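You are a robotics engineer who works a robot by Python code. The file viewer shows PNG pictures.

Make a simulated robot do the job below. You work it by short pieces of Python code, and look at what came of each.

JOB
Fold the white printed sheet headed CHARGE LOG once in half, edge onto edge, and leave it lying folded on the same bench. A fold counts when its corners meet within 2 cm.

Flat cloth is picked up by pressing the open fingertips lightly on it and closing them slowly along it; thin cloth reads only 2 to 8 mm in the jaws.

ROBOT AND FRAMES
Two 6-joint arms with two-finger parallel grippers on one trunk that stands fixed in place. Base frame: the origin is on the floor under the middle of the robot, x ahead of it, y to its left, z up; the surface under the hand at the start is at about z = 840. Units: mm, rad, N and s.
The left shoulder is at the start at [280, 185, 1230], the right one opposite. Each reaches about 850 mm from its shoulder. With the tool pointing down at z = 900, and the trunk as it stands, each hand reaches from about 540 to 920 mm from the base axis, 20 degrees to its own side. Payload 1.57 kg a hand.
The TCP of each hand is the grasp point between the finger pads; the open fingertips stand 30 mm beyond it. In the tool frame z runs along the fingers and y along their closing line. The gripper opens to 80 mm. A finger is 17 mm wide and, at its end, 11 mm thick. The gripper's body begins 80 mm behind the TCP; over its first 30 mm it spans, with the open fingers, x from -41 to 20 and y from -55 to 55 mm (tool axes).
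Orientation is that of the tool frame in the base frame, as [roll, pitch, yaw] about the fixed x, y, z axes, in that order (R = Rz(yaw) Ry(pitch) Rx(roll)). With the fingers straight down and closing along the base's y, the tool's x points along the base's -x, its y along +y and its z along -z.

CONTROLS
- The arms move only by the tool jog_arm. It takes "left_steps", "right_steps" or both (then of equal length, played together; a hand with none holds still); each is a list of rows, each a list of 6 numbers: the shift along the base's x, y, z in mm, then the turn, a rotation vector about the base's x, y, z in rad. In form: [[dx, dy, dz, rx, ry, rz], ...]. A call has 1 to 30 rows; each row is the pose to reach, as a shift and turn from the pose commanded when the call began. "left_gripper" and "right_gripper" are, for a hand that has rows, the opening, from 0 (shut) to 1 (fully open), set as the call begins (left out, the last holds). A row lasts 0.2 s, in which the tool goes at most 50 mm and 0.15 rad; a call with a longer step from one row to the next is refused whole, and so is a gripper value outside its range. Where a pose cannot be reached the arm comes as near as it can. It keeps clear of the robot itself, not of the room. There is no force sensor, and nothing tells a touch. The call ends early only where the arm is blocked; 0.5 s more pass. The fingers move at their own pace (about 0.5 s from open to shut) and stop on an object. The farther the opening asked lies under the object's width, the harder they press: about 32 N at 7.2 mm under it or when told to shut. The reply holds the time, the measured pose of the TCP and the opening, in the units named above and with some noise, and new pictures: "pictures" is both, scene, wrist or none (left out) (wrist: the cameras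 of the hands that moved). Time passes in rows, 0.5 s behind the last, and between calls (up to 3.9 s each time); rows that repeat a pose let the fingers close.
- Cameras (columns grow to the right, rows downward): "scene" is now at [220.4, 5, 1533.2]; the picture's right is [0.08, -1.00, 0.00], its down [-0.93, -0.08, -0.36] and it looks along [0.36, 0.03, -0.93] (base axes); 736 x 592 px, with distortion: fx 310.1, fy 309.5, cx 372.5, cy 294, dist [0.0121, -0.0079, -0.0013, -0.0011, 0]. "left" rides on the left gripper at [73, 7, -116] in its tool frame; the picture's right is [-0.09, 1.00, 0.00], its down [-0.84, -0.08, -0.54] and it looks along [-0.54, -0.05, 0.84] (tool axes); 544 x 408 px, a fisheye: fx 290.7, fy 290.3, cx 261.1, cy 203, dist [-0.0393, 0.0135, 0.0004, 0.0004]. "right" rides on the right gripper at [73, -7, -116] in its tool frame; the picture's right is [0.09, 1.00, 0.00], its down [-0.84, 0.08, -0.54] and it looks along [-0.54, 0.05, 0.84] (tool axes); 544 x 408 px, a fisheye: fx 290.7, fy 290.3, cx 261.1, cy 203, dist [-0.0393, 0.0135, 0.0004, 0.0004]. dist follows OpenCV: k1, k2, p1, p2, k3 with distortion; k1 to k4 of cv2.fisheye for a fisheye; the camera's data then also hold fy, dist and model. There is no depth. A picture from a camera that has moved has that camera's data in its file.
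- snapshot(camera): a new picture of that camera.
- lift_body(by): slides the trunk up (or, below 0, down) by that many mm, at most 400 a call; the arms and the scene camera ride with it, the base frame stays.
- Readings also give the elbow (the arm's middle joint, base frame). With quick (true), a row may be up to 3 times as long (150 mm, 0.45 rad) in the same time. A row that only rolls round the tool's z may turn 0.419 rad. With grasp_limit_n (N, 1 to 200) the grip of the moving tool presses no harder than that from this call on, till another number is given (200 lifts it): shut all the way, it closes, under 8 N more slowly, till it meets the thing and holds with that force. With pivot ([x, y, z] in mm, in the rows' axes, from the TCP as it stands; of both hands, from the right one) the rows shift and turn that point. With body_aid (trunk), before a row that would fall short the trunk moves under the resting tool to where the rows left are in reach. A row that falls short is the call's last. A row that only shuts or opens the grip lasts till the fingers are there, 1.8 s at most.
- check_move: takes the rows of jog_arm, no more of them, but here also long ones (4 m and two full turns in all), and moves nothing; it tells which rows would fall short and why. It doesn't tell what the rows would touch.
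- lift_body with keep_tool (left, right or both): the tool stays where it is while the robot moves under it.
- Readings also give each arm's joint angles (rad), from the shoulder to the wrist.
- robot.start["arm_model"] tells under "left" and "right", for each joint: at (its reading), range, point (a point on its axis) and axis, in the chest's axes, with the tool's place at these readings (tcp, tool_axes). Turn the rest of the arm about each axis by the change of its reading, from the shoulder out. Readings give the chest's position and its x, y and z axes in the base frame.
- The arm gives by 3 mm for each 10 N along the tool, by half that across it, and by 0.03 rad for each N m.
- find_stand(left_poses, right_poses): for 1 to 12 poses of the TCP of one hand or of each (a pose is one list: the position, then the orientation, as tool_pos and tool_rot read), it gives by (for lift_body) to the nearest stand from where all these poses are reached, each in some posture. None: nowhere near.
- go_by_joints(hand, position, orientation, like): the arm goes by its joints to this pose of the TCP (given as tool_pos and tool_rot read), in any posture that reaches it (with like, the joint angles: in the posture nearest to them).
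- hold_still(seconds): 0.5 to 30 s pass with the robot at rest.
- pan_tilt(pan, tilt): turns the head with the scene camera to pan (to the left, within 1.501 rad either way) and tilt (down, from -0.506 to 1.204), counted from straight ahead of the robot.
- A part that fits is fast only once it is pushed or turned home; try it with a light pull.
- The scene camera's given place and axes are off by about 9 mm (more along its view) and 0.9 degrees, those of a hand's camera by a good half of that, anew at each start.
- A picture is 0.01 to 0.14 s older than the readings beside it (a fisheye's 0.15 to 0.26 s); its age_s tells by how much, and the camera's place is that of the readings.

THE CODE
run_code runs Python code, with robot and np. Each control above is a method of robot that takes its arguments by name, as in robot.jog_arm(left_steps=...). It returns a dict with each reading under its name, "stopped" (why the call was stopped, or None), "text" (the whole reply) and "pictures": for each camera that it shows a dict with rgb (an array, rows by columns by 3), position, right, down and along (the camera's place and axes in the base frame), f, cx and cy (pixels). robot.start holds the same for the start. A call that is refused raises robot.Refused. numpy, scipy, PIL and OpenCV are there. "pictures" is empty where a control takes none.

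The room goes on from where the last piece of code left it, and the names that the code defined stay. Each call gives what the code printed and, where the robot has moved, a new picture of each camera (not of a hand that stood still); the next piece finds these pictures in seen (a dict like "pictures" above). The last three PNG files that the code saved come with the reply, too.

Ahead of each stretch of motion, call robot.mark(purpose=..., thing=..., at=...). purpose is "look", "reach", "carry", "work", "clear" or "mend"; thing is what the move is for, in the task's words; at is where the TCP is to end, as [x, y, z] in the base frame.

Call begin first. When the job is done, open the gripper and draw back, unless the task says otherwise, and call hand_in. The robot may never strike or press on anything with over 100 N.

Request:
begin()

```text
The code runs in /workdir/runs/start0.
time: 0.0
left_tool_pos: [480.3, 376.0, 1111.8]
left_tool_rot: [-3.141, 0.0, 3.141]
left_opening: 80.3
left_joint angles: [0.764, 0.126, 0.0, 2.389, 0.0, 0.627, -0.764]
left_elbow: [335.4, 240.1, 1550.9]
right_tool_pos: [623.6, -75.1, 1057.9]
right_tool_rot: [3.141, -0.001, 3.141]
right_opening: 80.1
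right_joint angles: [-0.311, 0.45, 0.0, 2.131, 0.0, 0.56, 0.311]
right_elbow: [446.1, -128.5, 1510.9]
trunk travel left (down, up): [-825.0, 165.0]
chest position: [280.6, 0.3, 1229.6]
chest axes: [[1.0, 0.0, -0.0001], [0.0, 1.0, 0.0], [0.0001, 0.0, 1.0]]
head pan, tilt: [0.084, 1.201]
at 0 s; pictures: scene, right, left
```

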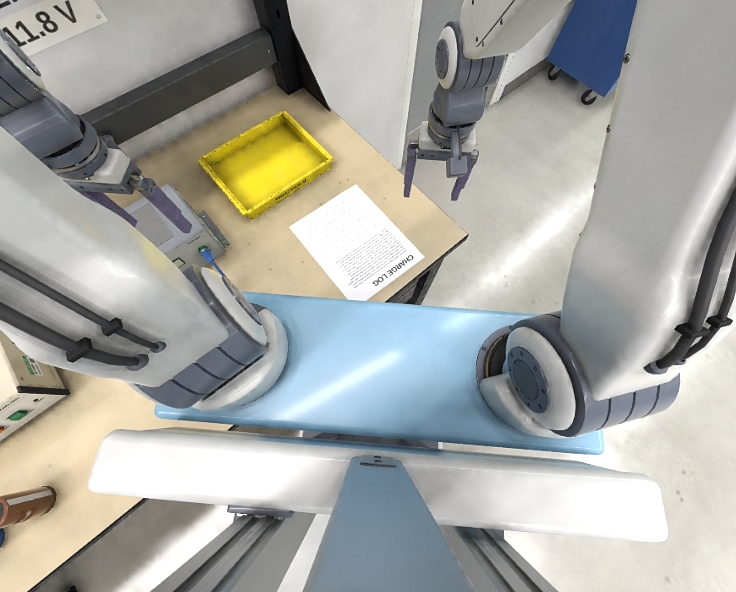

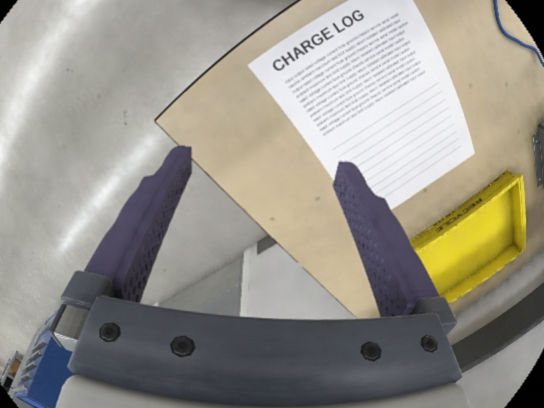

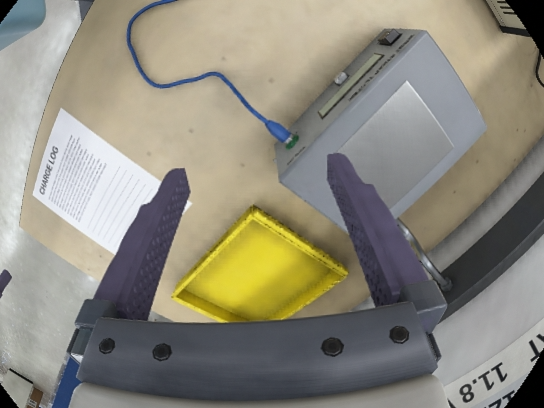

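```python
import numpy as np, cv2
from PIL import Image
S=robot.start
print(S.keys())
for k,v in S['pictures'].items():
    print(k,{a:(b if a!='rgb' else b.shape) for a,b in v.items()})
    im=Image.fromarray(v['rgb']); im=im.resize((im.width*2,im.height*2),Image.LANCZOS); im.save(f'{k}0.png')
print(S['arm_model'])
```

```text
dict_keys(['stopped', 'text', 'time', 'left_tool_pos', 'left_tool_rot', 'left_opening', 'left_joint angles', 'left_elbow', 'right_tool_pos', 'right_tool_rot', 'right_opening', 'right_joint angles', 'right_elbow', 'trunk travel left (down, up)', 'chest position', 'chest axes', 'head pan, tilt', 'pictures', 'arm_model'])
scene {'position': array([ 220.4,    5. , 1533.2]), 'right': array([ 0.083 , -0.9966,  0.    ]), 'down': array([-0.9289, -0.0773, -0.3623]), 'along': array([ 0.361 ,  0.03  , -0.9321]), 'f': 310.1, 'cx': 372.5, 'cy': 294.0, 'fy': 309.5, 'dist': array([ 0.0121, -0.0079, -0.0013, -0.0011,  0.    ]), 'model': 'radial', 'age_s': 0.128, 'rgb': (592, 736, 3)}
right {'position': array([ 549.7,  -81. , 1171.8]), 'right': array([-9.210e-02,  9.957e-01, -4.000e-04]), 'down': array([0.8368, 0.0776, 0.542 ]), 'along': array([ 0.5398,  0.0496, -0.8404]), 'f': 290.7, 'cx': 261.1, 'cy': 203.0, 'fy': 290.3, 'dist': array([-0.0393,  0.0135,  0.0004,  0.0004]), 'model': 'fisheye', 'age_s': 0.168, 'rgb': (408, 544, 3)}
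left {'position': array([ 405.3,  383.8, 1227.5]), 'right': array([0.0906, 0.9958, 0.0012]), 'down': array([ 0.8368, -0.0768,  0.5422]), 'along': array([ 0.54  , -0.0481, -0.8403]), 'f': 290.7, 'cx': 261.1, 'cy': 203.0, 'fy': 290.3, 'dist': array([-0.0393,  0.0135,  0.0004,  0.0004]), 'model': 'fisheye', 'age_s': 0.187, 'rgb': (408, 544, 3)}
{'left': {'at': [0.7648, 0.12566, 0.0, 2.38936, -0.00017, 0.62675, -0.76463], 'range': [[-1.95477, 1.95477], [-0.31416, 2.70526], [0.0, 0.0], [0.03491, 2.56563], [-2.86234, 2.86234], [-2.00713, 2.00713], [-3.00197, 3.00197]], 'point': [[-0.1, 185.0, -99.9], [-0.1, 185.0, 0.1], [8.8, 193.5, 97.9], [55.0, 237.8, 321.7], [115.2, 295.6, 267.0], [199.1, 376.1, 106.5], [199.1, 376.1, 36.5]], 'axis': [[-0.0001, 0.0, 1.0], [-0.6924, 0.7215, 0.0], [0.0, 0.0, 0.0], [-0.6924, 0.7215, 0.0], [-0.4232, -0.4061, 0.8099], [-0.6923, 0.7216, 0.0001], [0.0, -0.0001, 1.0]], 'slides': [False, False, False, False, False, False, False], 'tcp': [199.1, 376.1, -118.5], 'tool_axes': [[-1.0, 0.0, 0.0], [0.0, 1.0, 0.0001], [0.0, 0.0001, -1.0]]}, 'right': {'at': [-0.31084, 0.45047, 0.0, 2.13105, 0.0, 0.5599, 0.31102], 'range': [[-1.95477, 1.95477], [-0.31416, 2.70526], [0.0, 0.0], [0.03491, 2.56563], [-2.86234, 2.86234], [-2.00713, 2.00713], [-3.00197, 3.00197]], 'point': [[-0.1, -185.0, -99.9], [-0.1, -185.0, 0.1], [40.8, -171.9, 88.9], [166.5, -131.5, 280.5], [242.3, -107.2, 220.4], [342.5, -75.0, 52.5], [342.5, -74.9, -17.5]], 'axis': [[0.0001, 0.0, -1.0], [-0.3059, 0.9521, 0.0], [0.0, 0.0, 0.0], [-0.3059, 0.9521, 0.0], [0.5058, 0.1626, -0.8472], [-0.306, 0.952, 0.0], [0.0002, 0.0, -1.0]], 'slides': [False, False, False, False, False, False, False], 'tcp': [342.6, -74.9, -172.5], 'tool_axes': [[-1.0, 0.0, -0.0002], [0.0, 1.0, 0.0], [0.0002, 0.0, -1.0]]}}
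at 0 s; pictures: scene0.png, right0.png, left0.png
```

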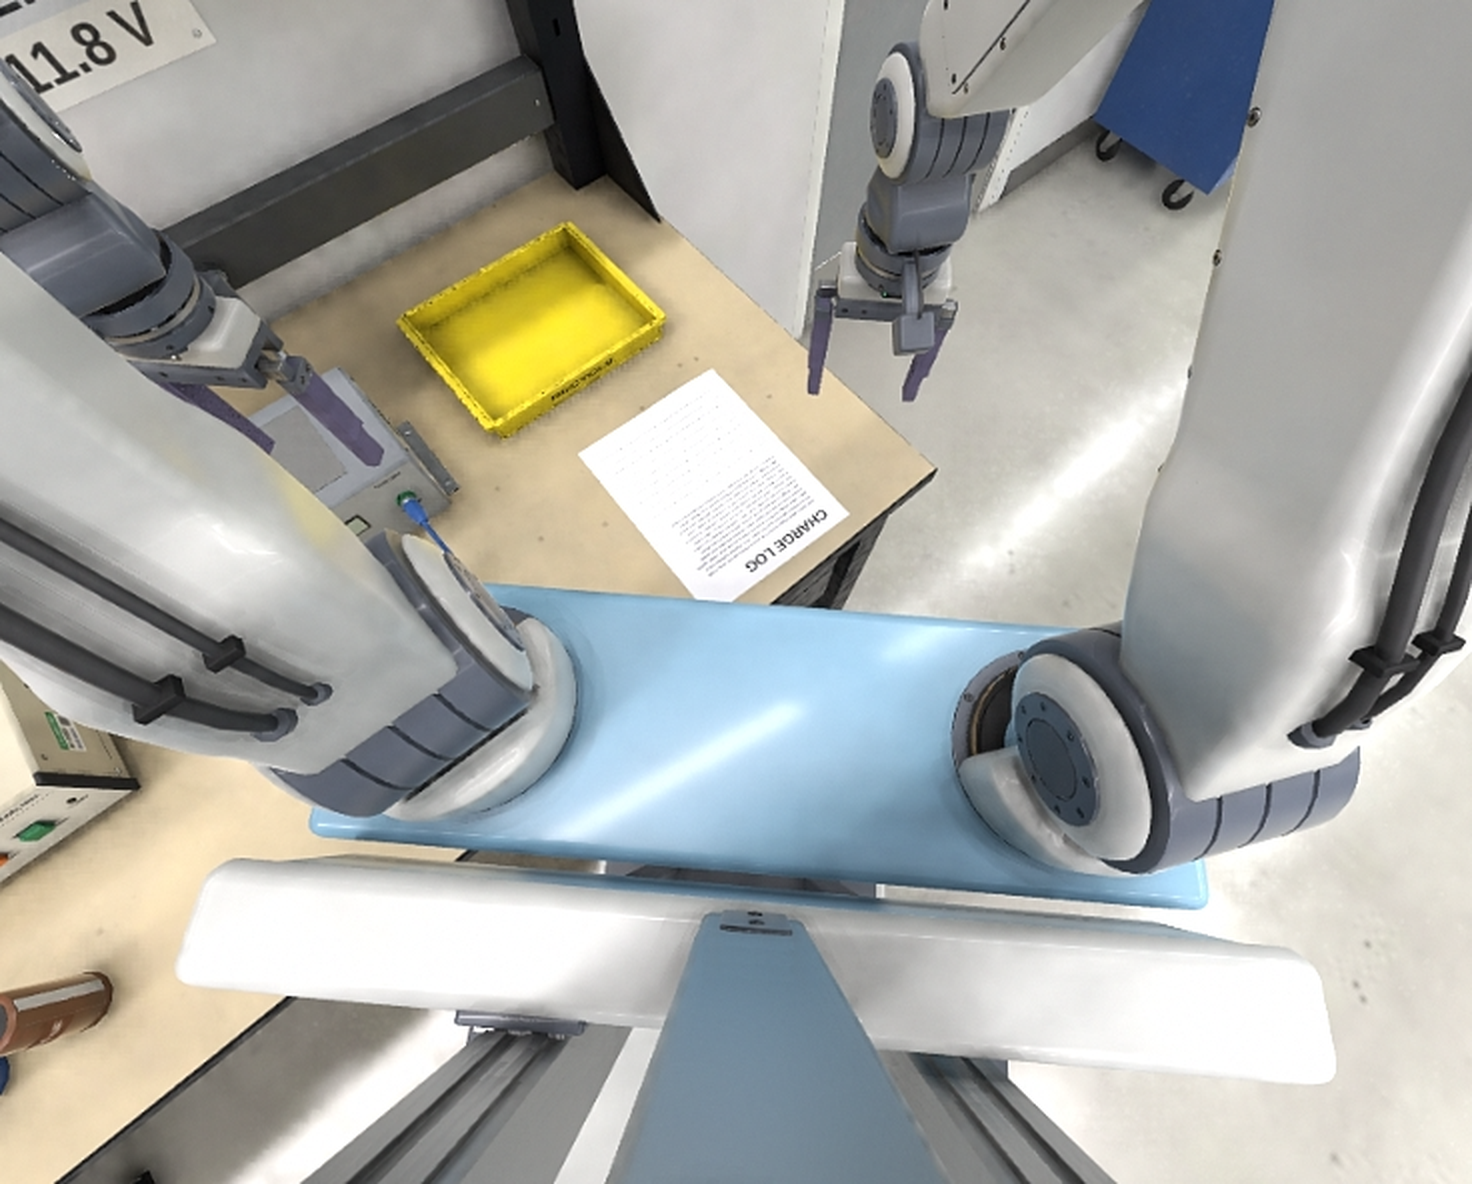

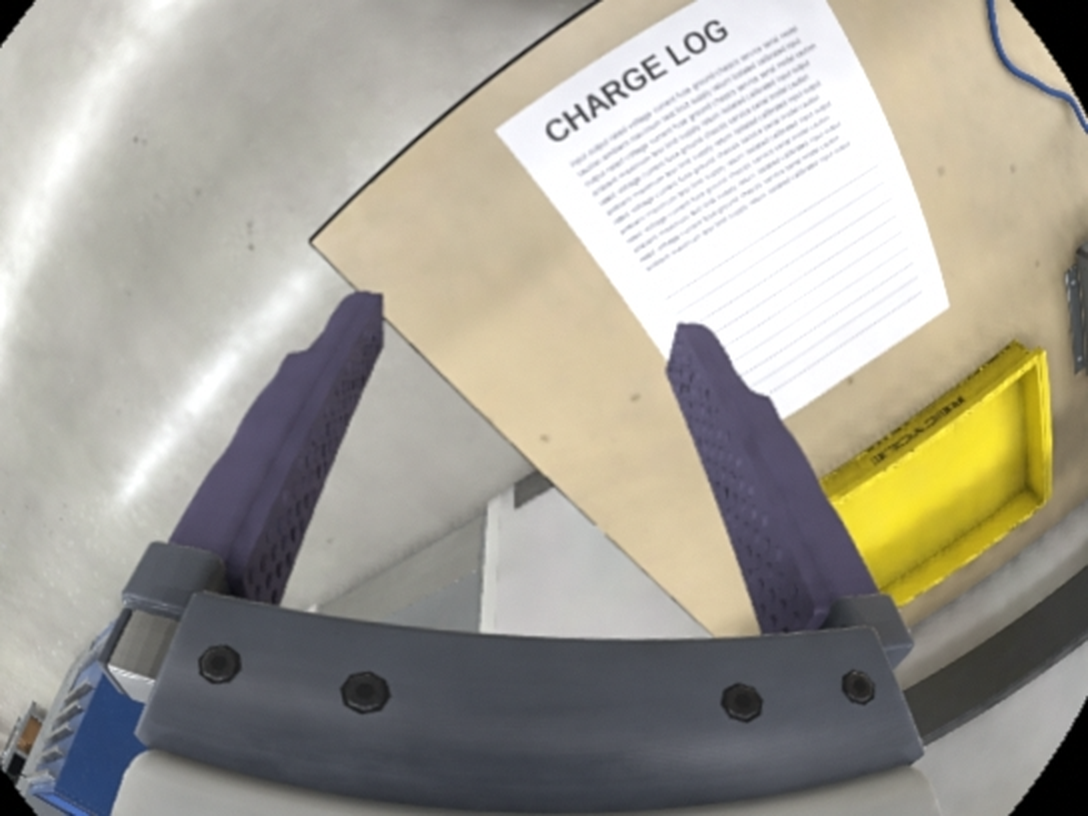

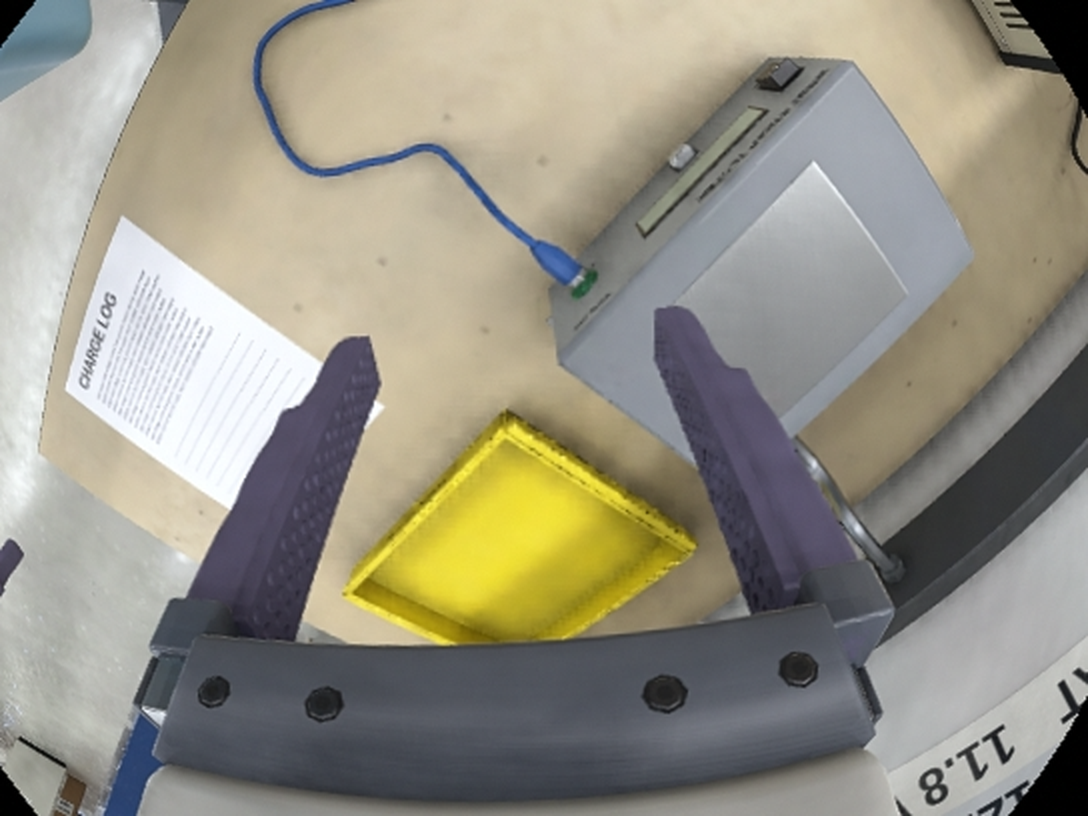

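```python
def ray(c,u,v):
    K=np.array([[c['f'],0,c['cx']],[0,c['fy'],c['cy']],[0,0,1]])
    p=np.array([[[u,v]]],float)
    if c['model']=='fisheye': q=cv2.fisheye.undistortPoints(p,K,np.array(c['dist'],float))[0,0]
    else: q=cv2.undistortPoints(p,K,np.array(c['dist'],float))[0,0]
    d=q[0]*np.array(c['right'])+q[1]*np.array(c['down'])+np.array(c['along'])
    return np.array(c['position'],float), d/np.linalg.norm(d)
def onz(c,u,v,z):
    o,d=ray(c,u,v); return o+d*(z-o[2])/d[2]
def proj(c,P):
    P=np.atleast_2d(np.array(P,float))-c['position']
    X=np.stack([P@c['right'],P@c['down'],P@c['along']],1)
    K=np.array([[c['f'],0,c['cx']],[0,c['fy'],c['cy']],[0,0,1]])
    if c['model']=='fisheye': q,_=cv2.fisheye.projectPoints(X[None],np.zeros(3),np.zeros(3),K,np.array(c['dist'],float))
    else: q,_=cv2.projectPoints(X,np.zeros(3),np.zeros(3),K,np.array(c['dist'],float))
    return q.reshape(-1,2)
def tri(rs):
    A=np.zeros((3,3));b=np.zeros(3)
    for o,d in rs:
        M=np.eye(3)-np.outer(d,d);A+=M;b+=M@o
    p=np.linalg.solve(A,b)
    return p,[round(float(np.linalg.norm(np.cross(p-o,d))),1) for o,d in rs]
np.set_printoptions(precision=1,suppress=True)
P0=S['pictures']; sc,rc,lc=P0['scene'],P0['right'],P0['left']
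h=lambda u,v:((u+.5)/2-.5,(v+.5)/2-.5)
obs={'A(head near right)':[(sc,849,513),(rc,495,131),(lc,65,389)],
 'B(head left)':[(lc,122,215)],
 'C(far left)':[(sc,578,454),(rc,949,307),(lc,384,407)],
 'D(far right)':[(sc,712,369)],
 'bench corner':[(sc,937,470),(rc,310,241),(lc,39,452)]}
for k,o in obs.items():
    rs=[ray(c,*h(u,v)) for c,u,v in o]
    print(k, tri(rs) if len(rs)>1 else '', [onz(c,*h(u,v),840) for c,u,v in o])
for c,pts in [(sc,[(772,604),(660,220),(460,858),(290,997),(503,436),(664,335),(456,490)]),(rc,[(600,2),(715,637)]),(lc,[(160,50),(320,174),(258,70)])]:
    print([onz(c,*h(u,v),840) for u,v in pts])
```

```text
A(head near right) (array([587. , -91.4, 851.4]), [7.1, 6.1, 3.7]) [array([601.4, -94. , 840. ]), array([582.3, -93.6, 840. ]), array([590.7, -99.7, 840. ])]
B(head left)  [array([442.5,  58. , 840. ])]
C(far left) (array([644.7, 252.5, 847.1]), [9.0, 5.2, 4.0]) [array([658.8, 260.9, 840. ]), array([643. , 253.4, 840. ]), array([644.5, 249.6, 840. ])]
D(far right)  [array([811. , 100.6, 840. ])]
bench corner (array([ 660.2, -200.7,  847.3]), [7.4, 8.1, 3.6]) [array([ 673.5, -206. ,  840. ]), array([ 654. , -203.1,  840. ]), array([ 665.8, -206.6,  840. ])]
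[array([471.8,  -5.7, 840. ]), array([1089. ,  209.8,  840. ]), array([169.1, 293.3, 840. ]), array([ 36.1, 423.6, 840. ]), array([677.8, 364.2, 840. ]), array([864.8, 174.6, 840. ]), array([592.3, 405.5, 840. ])]
[array([499.4, -43.8, 840. ]), array([1033. ,  167.5,  840. ])]
[array([324.8, 128.6, 840. ]), array([451.6, 239.9, 840. ]), array([366. , 206.9, 840. ])]
at 0 s; pictures: none, as the robot has not moved
```

```python
from scipy.spatial.transform import Rotation as Rot
def avg(cam,n=4):
    cs=[robot.snapshot(camera=cam)['pictures'][cam] for _ in range(n)]
    c=dict(cs[-1]); c['rgb']=np.mean([x['rgb'].astype(float) for x in cs],0).round().astype(np.uint8)
    for k in ['position','right','down','along']: c[k]=np.mean([x[k] for x in cs],0)
    return c
sc,rc,lc=avg('scene'),avg('right'),avg('left')
def crop(c,box,s,name,pts=None):
    im=c['rgb'][box[1]:box[3],box[0]:box[2]]
    im=cv2.resize(im,None,fx=s,fy=s,interpolation=cv2.INTER_CUBIC)
    if pts is not None:
        for p in pts: cv2.circle(im,(int(round((p[0]-box[0]+.5)*s-.5)),int(round((p[1]-box[1]+.5)*s-.5))),2,(255,0,0),-1)
    Image.fromarray(im).save(name)
crop(sc,(270,130,490,320),6,'a.png'); crop(rc,(130,0,490,230),4,'b.png')
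U=np.array([.72,.69,0]);U/=np.linalg.norm(U);W=np.array([-U[1],U[0],0]);Z=np.array([0,0,1.])
def Rtool(th,flip=False):
    z=np.sin(th)*U-np.cos(th)*Z; x=-W if flip else W; y=np.cross(z,x); return np.stack([x,y,z],1)
def rpy(R): return list(Rot.from_matrix(R).as_euler('xyz'))
for pos in [(466,-63,850),(500,-99,850),(535,-135,850)]:
  for th in [30,45,60]:
    try:
        r=robot.find_stand(right_poses=[list(pos)+rpy(Rtool(np.radians(th)))]); print(pos,th,r['text'])
    except Exception as e: print(pos,th,e)
```

```text
(466, -63, 850) 30 by: 100.0
(466, -63, 850) 45 by: 100.0
(466, -63, 850) 60 by: 0.0
(500, -99, 850) 30 by: 100.0
(500, -99, 850) 45 by: 100.0
(500, -99, 850) 60 by: 0.0
(535, -135, 850) 30 by: 0.0
(535, -135, 850) 45 by: 0.0
(535, -135, 850) 60 by: 0.0
at 0 s; pictures: scene, a.png, b.png
```

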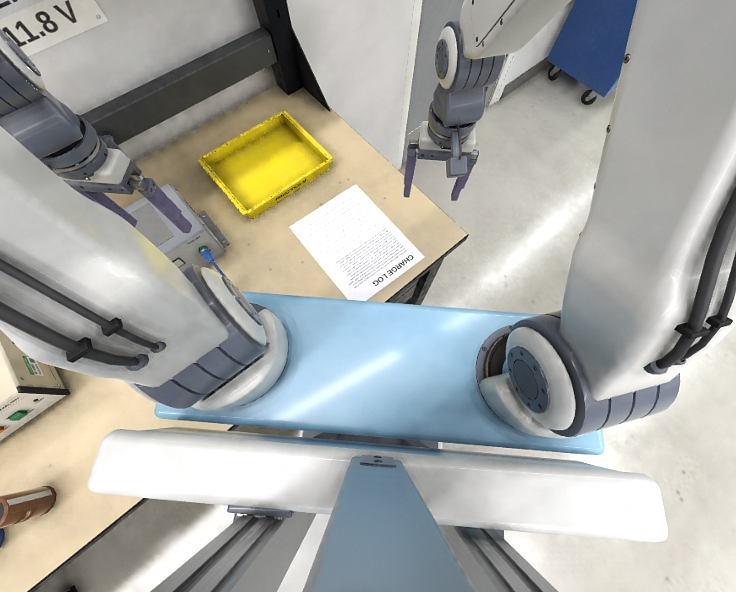

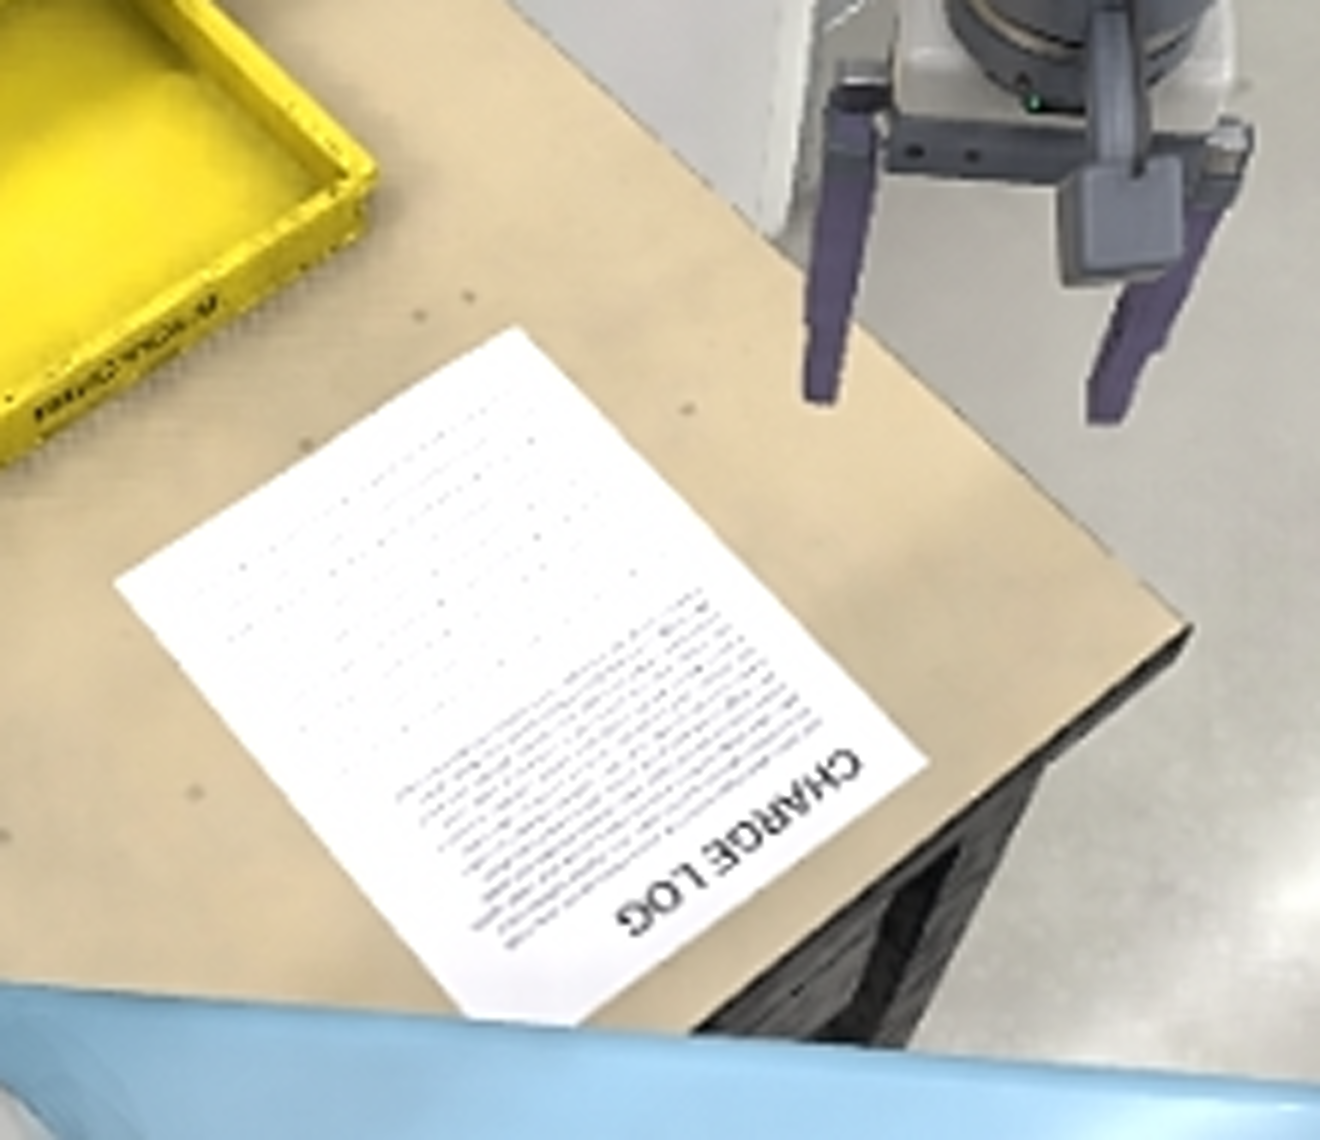

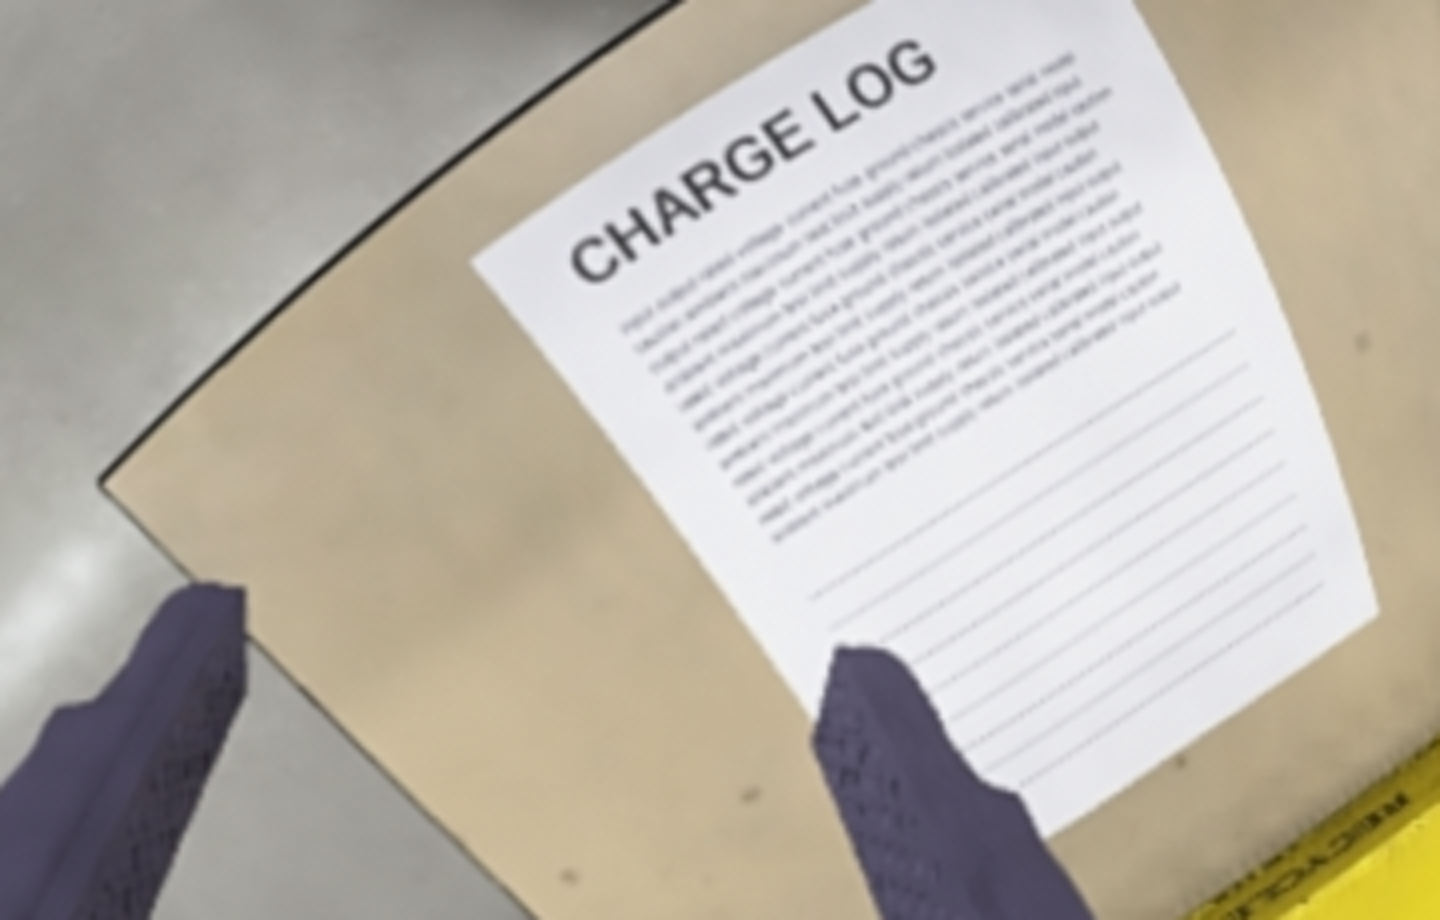

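```python
from scipy.optimize import least_squares
from scipy.ndimage import map_coordinates, gaussian_filter1d
def edgepts(c,p0,p1,ts,chan,sign,half=6,minstep=12):
    # p0,p1 3D ends; finds edge along image normal; chan: function rgb->float image
    I=chan(c['rgb'].astype(float)); out=[]
    for t in ts:
        P=p0+(p1-p0)*t; a=proj(c,P)[0]; b=proj(c,P+(p1-p0)*1e-3)[0]
        d=(b-a)/np.linalg.norm(b-a); n=np.array([-d[1],d[0]])
        s=np.arange(-half,half+.01,.1); xy=a+s[:,None]*n
        if xy.min()<2 or xy[:,0].max()>I.shape[1]-3 or xy[:,1].max()>I.shape[0]-3: continue
        v=np.mean([map_coordinates(I,[(xy+k*d)[:,1],(xy+k*d)[:,0]],order=3,prefilter=False) for k in(-1,0,1)],0)
        g=np.gradient(gaussian_filter1d(v,4))*10; g=np.abs(g) if sign==0 else g*sign
        i=np.argmax(g)
        if g[i]>minstep and 3<i<len(s)-4: out.append(a+s[i]*n)
    return np.array(out)
def pix2(c,uv0,uv1,z=840): return onz(c,*uv0,z),onz(c,*uv1,z)
blue=lambda I:I[...,2]; warm=lambda I:(I[...,0]-I[...,2])*2; lum=lambda I:I.mean(2)
T=np.linspace(.05,.95,14)
cs=lambda x,y:((x+.5)/6-.5+270,(y+.5)/6-.5+130); cr=lambda x,y:((x+.5)/4-.5+130,(y+.5)/4-.5)
E=[] # (cam, name, pts)
def add(cam,c,name,a,b,ch=blue,half=3):
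    p=edgepts(c,*pix2(c,a,b),T,ch,0,half,5); E.append((cam,name,p))
add(0,sc,'head',cs(928,762),cs(590,1018));add(0,sc,'right',cs(928,762),cs(517,325));add(0,sc,'far',cs(517,325),cs(114,581));add(0,sc,'left',cs(114,581),cs(462,1012))
add(0,sc,'bfront',cs(1187,626),cs(700,1024),lum);add(0,sc,'bright',cs(1187,626),cs(870,335),warm);add(0,sc,'bright',cs(790,262),cs(515,5),warm)
add(1,rc,'head',cr(471,262),cr(850,12));add(1,rc,'right',cr(471,262),cr(808,708));add(1,rc,'far',cr(1379,612),cr(1055,832));add(1,rc,'left',cr(1379,612),cr(1145,20))
add(1,rc,'bfront',cr(104,486),cr(670,10),lum,2);add(1,rc,'bright',h(390,322),h(710,632),warm)
add(2,lc,'head',h(65,389),h(122,215));add(2,lc,'right',h(65,389),h(225,507));add(2,lc,'left',h(122,215),h(318,358));add(2,lc,'bfront',h(39,452),h(150,65),warm,2);add(2,lc,'bright',h(39,452),h(190,558),warm)
for i,(c,nm) in enumerate([(sc,'a'),(rc,'b'),(lc,'c')]):
    pts=np.concatenate([p for k,n,p in E if k==i and len(p)])
    crop(c,[(270,130,490,320),(130,0,500,330),(0,0,300,320)][i],[5,3,4][i],nm+'.png',pts)
print([(k,n,len(p)) for k,n,p in E])
```

```text
[(0, 'head', 14), (0, 'right', 14), (0, 'far', 14), (0, 'left', 14), (0, 'bfront', 14), (0, 'bright', 14), (0, 'bright', 14), (1, 'head', 14), (1, 'right', 14), (1, 'far', 14), (1, 'left', 14), (1, 'bfront', 14), (1, 'bright', 14), (2, 'head', 14), (2, 'right', 14), (2, 'left', 14), (2, 'bfront', 14), (2, 'bright', 14)]
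at 0 s; pictures: a.png, b.png, c.png
```

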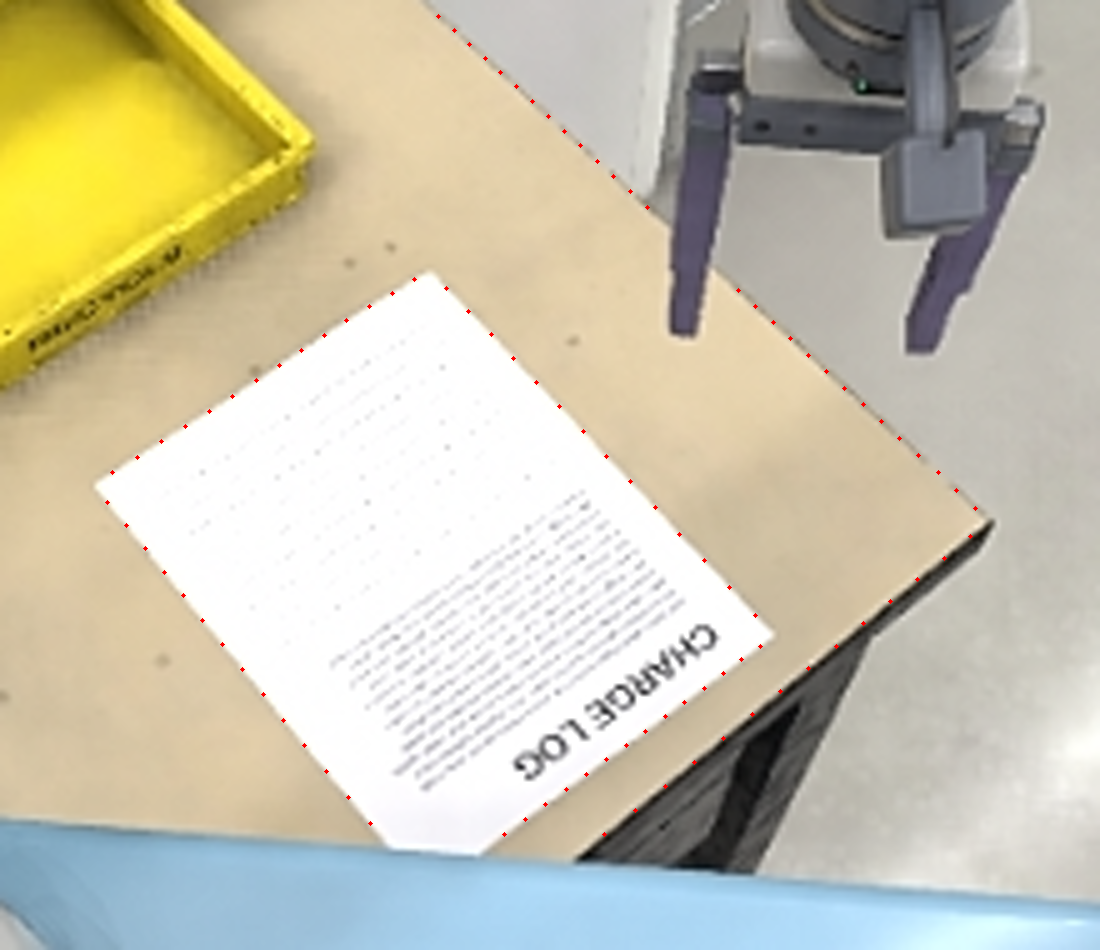

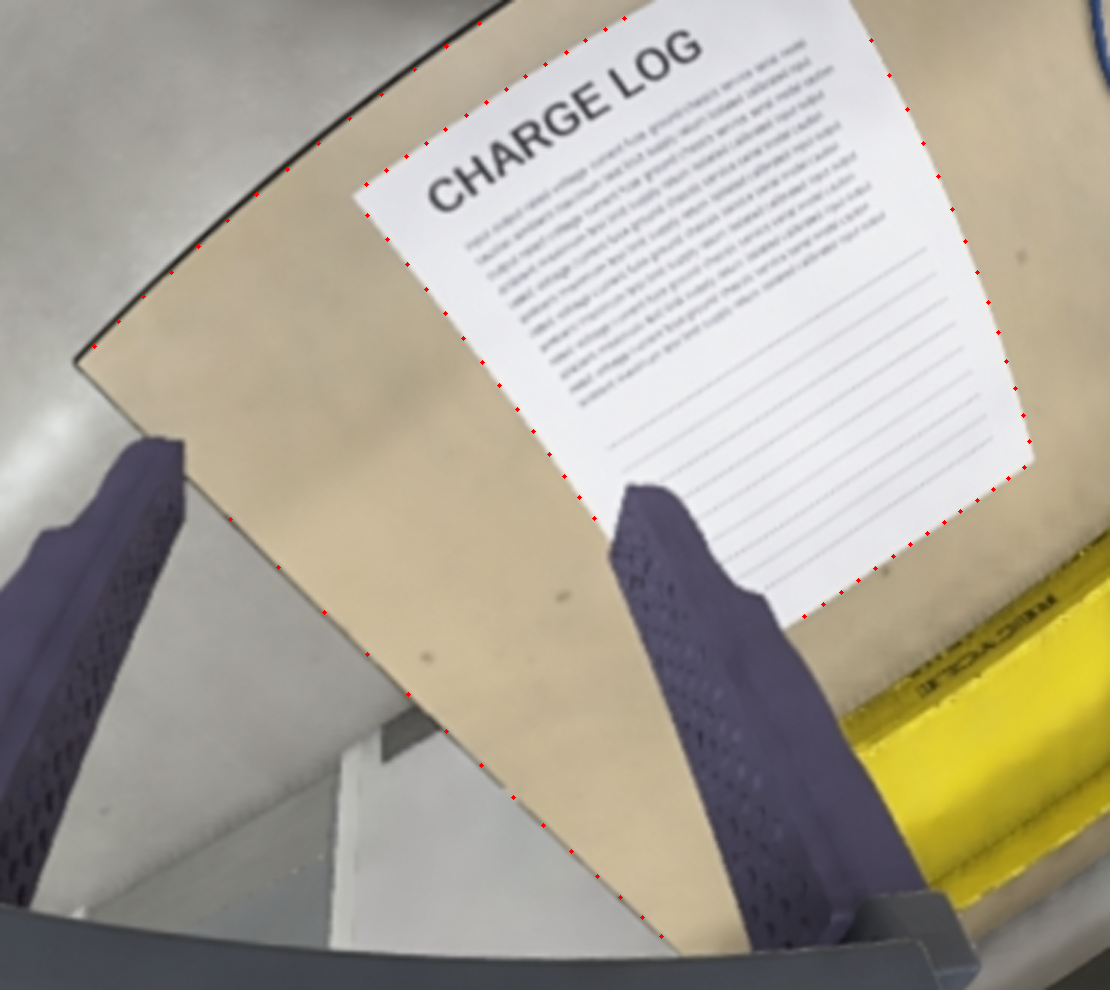

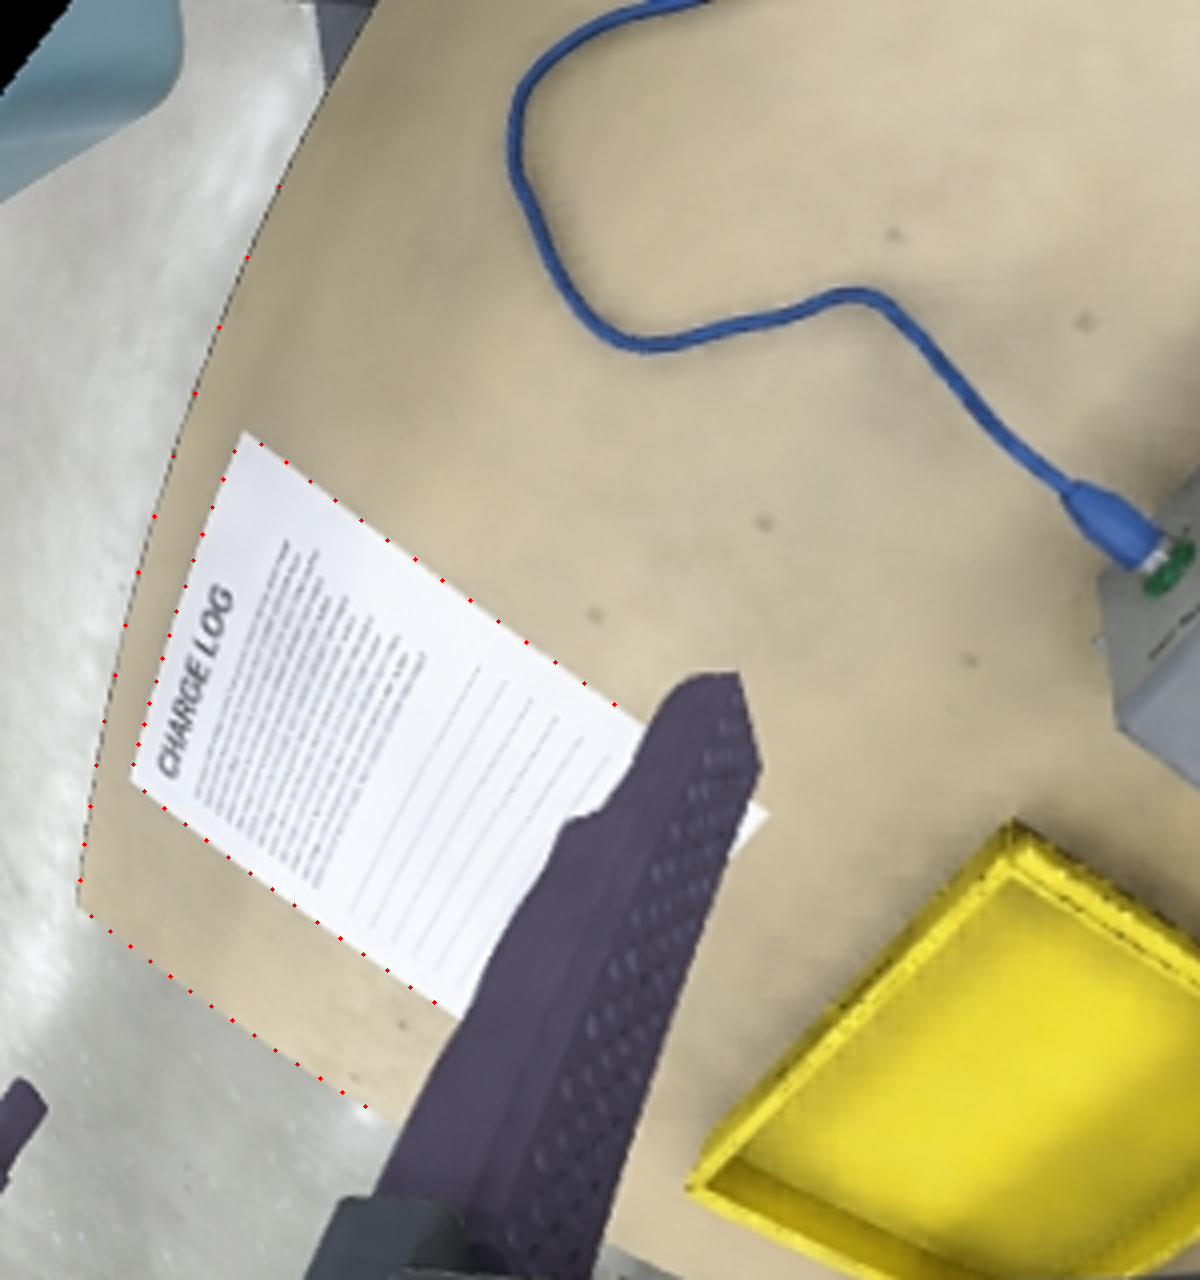

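```python
def corr(c,d):
    # d: 3 shift (cam axes, mm), 3 rot (cam axes, rad)
    M=np.stack([c['right'],c['down'],c['along']],1)
    u_,_,vt=np.linalg.svd(M); M=u_@vt
    M2=M@Rot.from_rotvec(d[3:]).as_matrix(); o=dict(c)
    o['position']=np.array(c['position'])+M@d[:3]; o['right'],o['down'],o['along']=M2.T; return o
def rays(c,pts):
    K=np.array([[c['f'],0,c['cx']],[0,c['fy'],c['cy']],[0,0,1]]); p=np.array(pts,float).reshape(1,-1,2)
    q=(cv2.fisheye.undistortPoints(p,K,np.array(c['dist'],float)) if c['model']=='fisheye' else cv2.undistortPoints(p,K,np.array(c['dist'],float))).reshape(-1,2)
    d=q[:,:1]*c['right']+q[:,1:]*c['down']+c['along']; return d/np.linalg.norm(d,axis=1)[:,None]
def lines(g):
    z,x,y,ph,L,Wd,bx,by,ps=g
    u=np.array([np.cos(ph),np.sin(ph),0]);w=np.array([-u[1],u[0],0]);c0=np.array([x,y,z])
    bu=np.array([np.cos(ps),np.sin(ps),0]);bw=np.array([-bu[1],bu[0],0]);b0=np.array([bx,by,z])
    return {'head':(c0-u*L/2,w),'far':(c0+u*L/2,w),'left':(c0+w*Wd/2,u),'right':(c0-w*Wd/2,u),'bfront':(b0,bw),'bright':(b0,bu)}
def Rr(rot): return Rot.from_euler('xyz',rot).as_matrix()
views=[(0,sc),(1,rc),(2,lc)]  # (mount, cam)
tp=lambda hand,p:np.array(S[hand+'_tool_pos'])+Rr(S[hand+'_tool_rot'])@np.array(p,float)
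PTS=[(1,tp('right',[8.5,-40,30]),cr(246,589),1.5),(1,tp('right',[8.5,40,30]),cr(836,646),1.5),
     (2,tp('left',[8.5,-40,30]),((738+.5)/4-.5,(672+.5)/4-.5),1.5),(2,tp('left',[8.5,40,30]),h(655,309),1.5),
     (0,tp('right',[8.5,45.5,30]),cs(820,404),1.),(0,tp('right',[8.5,-45.5,30]),cs(1105,423),1.)]
for v,P,uv,s in PTS: print(v,proj(views[v][1],P)[0],np.array(uv))
def res(p,usep=True):
    g=p[:9]; D=p[9:27].reshape(3,6); ln=lines(g); C=[corr(c,D[m]) for m,c in views]; r=[]
    for v,n,pts in E:
        c=C[v]; o,d=ln[n]; nn=np.cross(o-c['position'],d); nn/=np.linalg.norm(nn)
        r+=list(rays(c,pts)@nn*c['f']/(0.6 if n[0]!='b' else 1.2))
    if usep:
      for v,P,uv,s in PTS: r+=list((proj(C[v],P)[0]-uv)/s)
    sg=np.array([[5,5,8,.009,.009,.009],[3,3,4,.005,.005,.005],[3,3,4,.005,.005,.005]])
    return np.concatenate([r,(D/sg).ravel()])
p0=np.concatenate([[842,615,78,.76,280,210,660,-205,.78],np.zeros(18)])
for usep in (False,True):
    f=least_squares(res,p0,args=(usep,),x_scale='jac'); cov=np.linalg.inv(f.jac.T@f.jac)
    with np.printoptions(precision=3): print(f.cost,f.x[:9],np.sqrt(np.diag(cov))[:9],f.x[9:].reshape(3,6),sep='\n')
```

```text
1 [188.6 155.8] [191.1 146.9]
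1 [332.  167.9] [338.6 161.1]
2 [187.7 168.5] [184.1 167.6]
2 [329.2 156.7] [327.2 154.2]
0 [406.6 202.4] [406.2 196.9]
0 [452.9 205.6] [453.8 200.1]
11.02920706295574
[ 844.971  611.99    79.411    0.749  278.175  214.528  655.965 -200.832
    0.782]
[4.378 3.006 2.398 0.004 2.429 1.837 3.391 3.8   0.004]
[[-1.391  1.112 10.872 -0.014  0.003  0.003]
 [-1.265  2.133 -0.828 -0.     0.007 -0.004]
 [ 0.439 -1.531 -1.802 -0.002 -0.002  0.008]]
13.690011163886748
[ 840.734  616.668   78.572    0.749  279.832  215.732  660.903 -203.355
    0.782]
[1.883 1.193 0.825 0.003 1.011 0.611 1.517 1.288 0.004]
[[-0.88  -1.273 11.636 -0.014  0.005  0.002]
 [-3.546  3.771  3.335 -0.001  0.007 -0.004]
 [ 1.573  0.382  1.354 -0.002 -0.001  0.008]]
at 0 s; pictures: none, as the robot has not moved
```

```python
from scipy.optimize import minimize
cal=f.x[9:].reshape(3,6).copy(); G=f.x[:9].copy()
def shape(Lg,H,th,du=None,ph0=None,Lf=259.,N=40):
    # clamp at (0,H), leaves along tool z; far end pinned at u=du (None: free). energy per (rho g)
    ds=Lf/N; B=Lg**3; a0=th-np.pi/2
    def En(ph,out=False):
        c,s=np.cos(ph),np.sin(ph); x=np.cumsum(c)*ds; z=H+np.cumsum(s)*ds
        d=np.diff(np.concatenate([[a0],ph])); wt=np.ones(N); wt[0]=2
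        e=.5*B/ds*np.sum(wt*d*d); g=B/ds*(wt*d-np.concatenate([d[1:],[0]]))
        k=60.; pen=np.minimum(z,0); e+=ds*z.sum()+.5*k*ds*np.sum(pen**2); fz=ds+k*ds*pen; fx=np.zeros(N)
        if du is not None:
            kp=300.; e+=.5*kp*(x[-1]-du)**2; fx[-1]=kp*(x[-1]-du)
        g=g+ds*(c*np.cumsum(fz[::-1])[::-1]-s*np.cumsum(fx[::-1])[::-1])
        if out: return np.r_[0,x],np.r_[H,z],fx[-1],-(k*ds*pen).sum(),np.abs(d*wt).max()/ds
        return e/1e4,g/1e4
    r=minimize(En,np.zeros(N) if ph0 is None else ph0,jac=True,method='L-BFGS-B',options=dict(maxiter=3000,ftol=1e-13,gtol=1e-7))
    return r.x,En(r.x,True)
for Lg in (25,50,80):
    print('Lg',Lg); ph=None
    for H,th in [(20,45),(60,35),(100,20),(130,5),(150,-10),(150,-25),(140,-40),(120,-45),(100,-45),(80,-45),(60,-45),(40,-45),(20,-45)]:
        ph,(x,z,fx,Nn,kap)=shape(Lg,H,np.radians(th),None,ph); print(' ',H,th,'far',round(x[-1]),'minx',round(x.min()),'N',round(Nn),'rmin',round(1/kap))
```

```text
Lg 25
  20 45 far 253 minx 0 N 234 rmin 47
  60 35 far 226 minx 0 N 198 rmin 34
  100 20 far 184 minx 0 N 161 rmin 35
  130 5 far 151 minx 0 N 132 rmin 35
  150 -10 far 128 minx -2 N 112 rmin 35
  150 -25 far 125 minx -4 N 112 rmin 25
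  140 -40 far 131 minx -7 N 121 rmin 16
  120 -45 far 149 minx -9 N 141 rmin 16
  100 -45 far 168 minx -9 N 161 rmin 17
  80 -45 far 186 minx -9 N 181 rmin 19
  60 -45 far 204 minx -8 N 205 rmin 21
  40 -45 far 222 minx -6 N 235 rmin 19
  20 -45 far 241 minx -3 N 312 rmin 11
Lg 50
  20 45 far 254 minx 0 N 256 rmin 63
  60 35 far 236 minx 0 N 189 rmin 83
  100 20 far 204 minx 0 N 157 rmin 74
  130 5 far 171 minx 0 N 132 rmin 71
  150 -10 far 144 minx -3 N 113 rmin 69
  150 -25 far 135 minx -9 N 113 rmin 65
  140 -40 far 134 minx -15 N 123 rmin 43
  120 -45 far 149 minx -16 N 147 rmin 41
  100 -45 far 167 minx -15 N 174 rmin 41
  80 -45 far 185 minx -12 N 208 rmin 39
  60 -45 far 204 minx -10 N 258 rmin 33
  40 -45 far 222 minx -7 N 362 rmin 21
  20 -45 far 240 minx -3 N 781 rmin 11
Lg 80
  20 45 far 254 minx 0 N 352 rmin 55
  60 35 far 239 minx 0 N 198 rmin 123
  100 20 far 213 minx 0 N 159 rmin 117
  130 5 far 184 minx 0 N 137 rmin 109
  150 -10 far 157 minx -2 N 123 rmin 103
  150 -25 far 143 minx -10 N 130 rmin 92
  140 -40 far 136 minx -18 N 152 rmin 68
  120 -45 far 149 minx -19 N 192 rmin 60
  100 -45 far 167 minx -16 N 244 rmin 54
  80 -45 far 186 minx -13 N 320 rmin 43
  60 -45 far 204 minx -10 N 458 rmin 31
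  40 -45 far 222 minx -7 N 803 rmin 21
  20 -45 far 239 minx -3 N 2301 rmin 11
at 0 s; pictures: none, as the robot has not moved
```

```python
from PIL import ImageDraw
im=Image.new('RGB',(1500,1000),'white'); dr=ImageDraw.Draw(im)
for j,Lg in enumerate((25,50,80)):
  for i,thf in enumerate((-25,-45)):
    print('Lg',Lg,thf); ph=None
    for H,th,du in [(20,45,None),(60,35,None),(100,20,None),(130,5,None),(145,-10,150),(145,thf*.8,120),(130,thf,90),(110,thf,60),(85,thf,35),(60,thf,22),(35,thf,20),(12,thf,20)]:
        ph,(x,z,fx,Nn,kap)=shape(Lg,H,np.radians(th),du,ph)
        if du: print(' ',H,th,du,'mu',round(fx/Nn,2),'N',round(Nn),'rmin',round(1/kap))
        dr.line([(700+750*i+2*(a-x[-1]),320+330*j-2*b) for a,b in zip(x,z)],fill='black')
im.save('a.png')
```

```text
Lg 25 -25
  145 -10 150 mu -0.16 N 102 rmin 38
  145 -20.0 120 mu 0.05 N 124 rmin 31
  130 -25 90 mu 0.14 N 155 rmin 20
  110 -25 60 mu 0.13 N 179 rmin 15
  85 -25 35 mu 0.08 N 194 rmin 12
  60 -25 22 mu 0.0 N 200 rmin 10
  35 -25 20 mu -0.01 N 219 rmin 10
  12 -25 20 mu 0.0 N 275 rmin 10
Lg 25 -45
  145 -10 150 mu -0.16 N 102 rmin 38
  145 -36.0 120 mu 0.04 N 121 rmin 19
  130 -45 90 mu 0.13 N 152 rmin 22
  110 -45 60 mu 0.14 N 177 rmin 16
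  85 -45 35 mu 0.09 N 193 rmin 12
  60 -45 22 mu 0.03 N 202 rmin 10
  35 -45 20 mu -0.02 N 212 rmin 9
  12 -45 20 mu -0.0 N 250 rmin 10
Lg 50 -25
  145 -10 150 mu -0.02 N 116 rmin 71
  145 -20.0 120 mu 0.18 N 147 rmin 52
  130 -25 90 mu 0.25 N 199 rmin 36
  110 -25 60 mu 0.21 N 246 rmin 27
  85 -25 35 mu 0.13 N 281 rmin 22
  60 -25 22 mu 0.05 N 305 rmin 19
  35 -25 20 mu -0.04 N 326 rmin 17
  12 -25 20 mu -0.12 N 355 rmin 15
Lg 50 -45
  145 -10 150 mu -0.02 N 116 rmin 71
  145 -36.0 120 mu 0.11 N 132 rmin 58
  130 -45 90 mu 0.22 N 179 rmin 41
  110 -45 60 mu 0.21 N 227 rmin 30
  85 -45 35 mu 0.15 N 264 rmin 24
  60 -45 22 mu 0.07 N 290 rmin 20
  35 -45 20 mu -0.01 N 313 rmin 18
  12 -45 20 mu -0.1 N 326 rmin 16
Lg 80 -25
  145 -10 150 mu 0.26 N 170 rmin 83
  145 -20.0 120 mu 0.37 N 232 rmin 61
  130 -25 90 mu 0.35 N 356 rmin 42
  110 -25 60 mu 0.24 N 486 rmin 31
  85 -25 35 mu 0.1 N 585 rmin 25
  60 -25 22 mu -0.03 N 654 rmin 21
  35 -25 20 mu -0.16 N 721 rmin 19
  12 -25 20 mu -0.29 N 753 rmin 17
Lg 80 -45
  145 -10 150 mu 0.26 N 170 rmin 83
  145 -36.0 120 mu 0.22 N 185 rmin 71
  130 -45 90 mu 0.3 N 288 rmin 48
  110 -45 60 mu 0.24 N 414 rmin 35
  85 -45 35 mu 0.12 N 517 rmin 27
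  60 -45 22 mu -0.0 N 593 rmin 23
  35 -45 20 mu -0.12 N 665 rmin 20
  12 -45 20 mu -0.25 N 707 rmin 18
at 0 s; pictures: a.png
```

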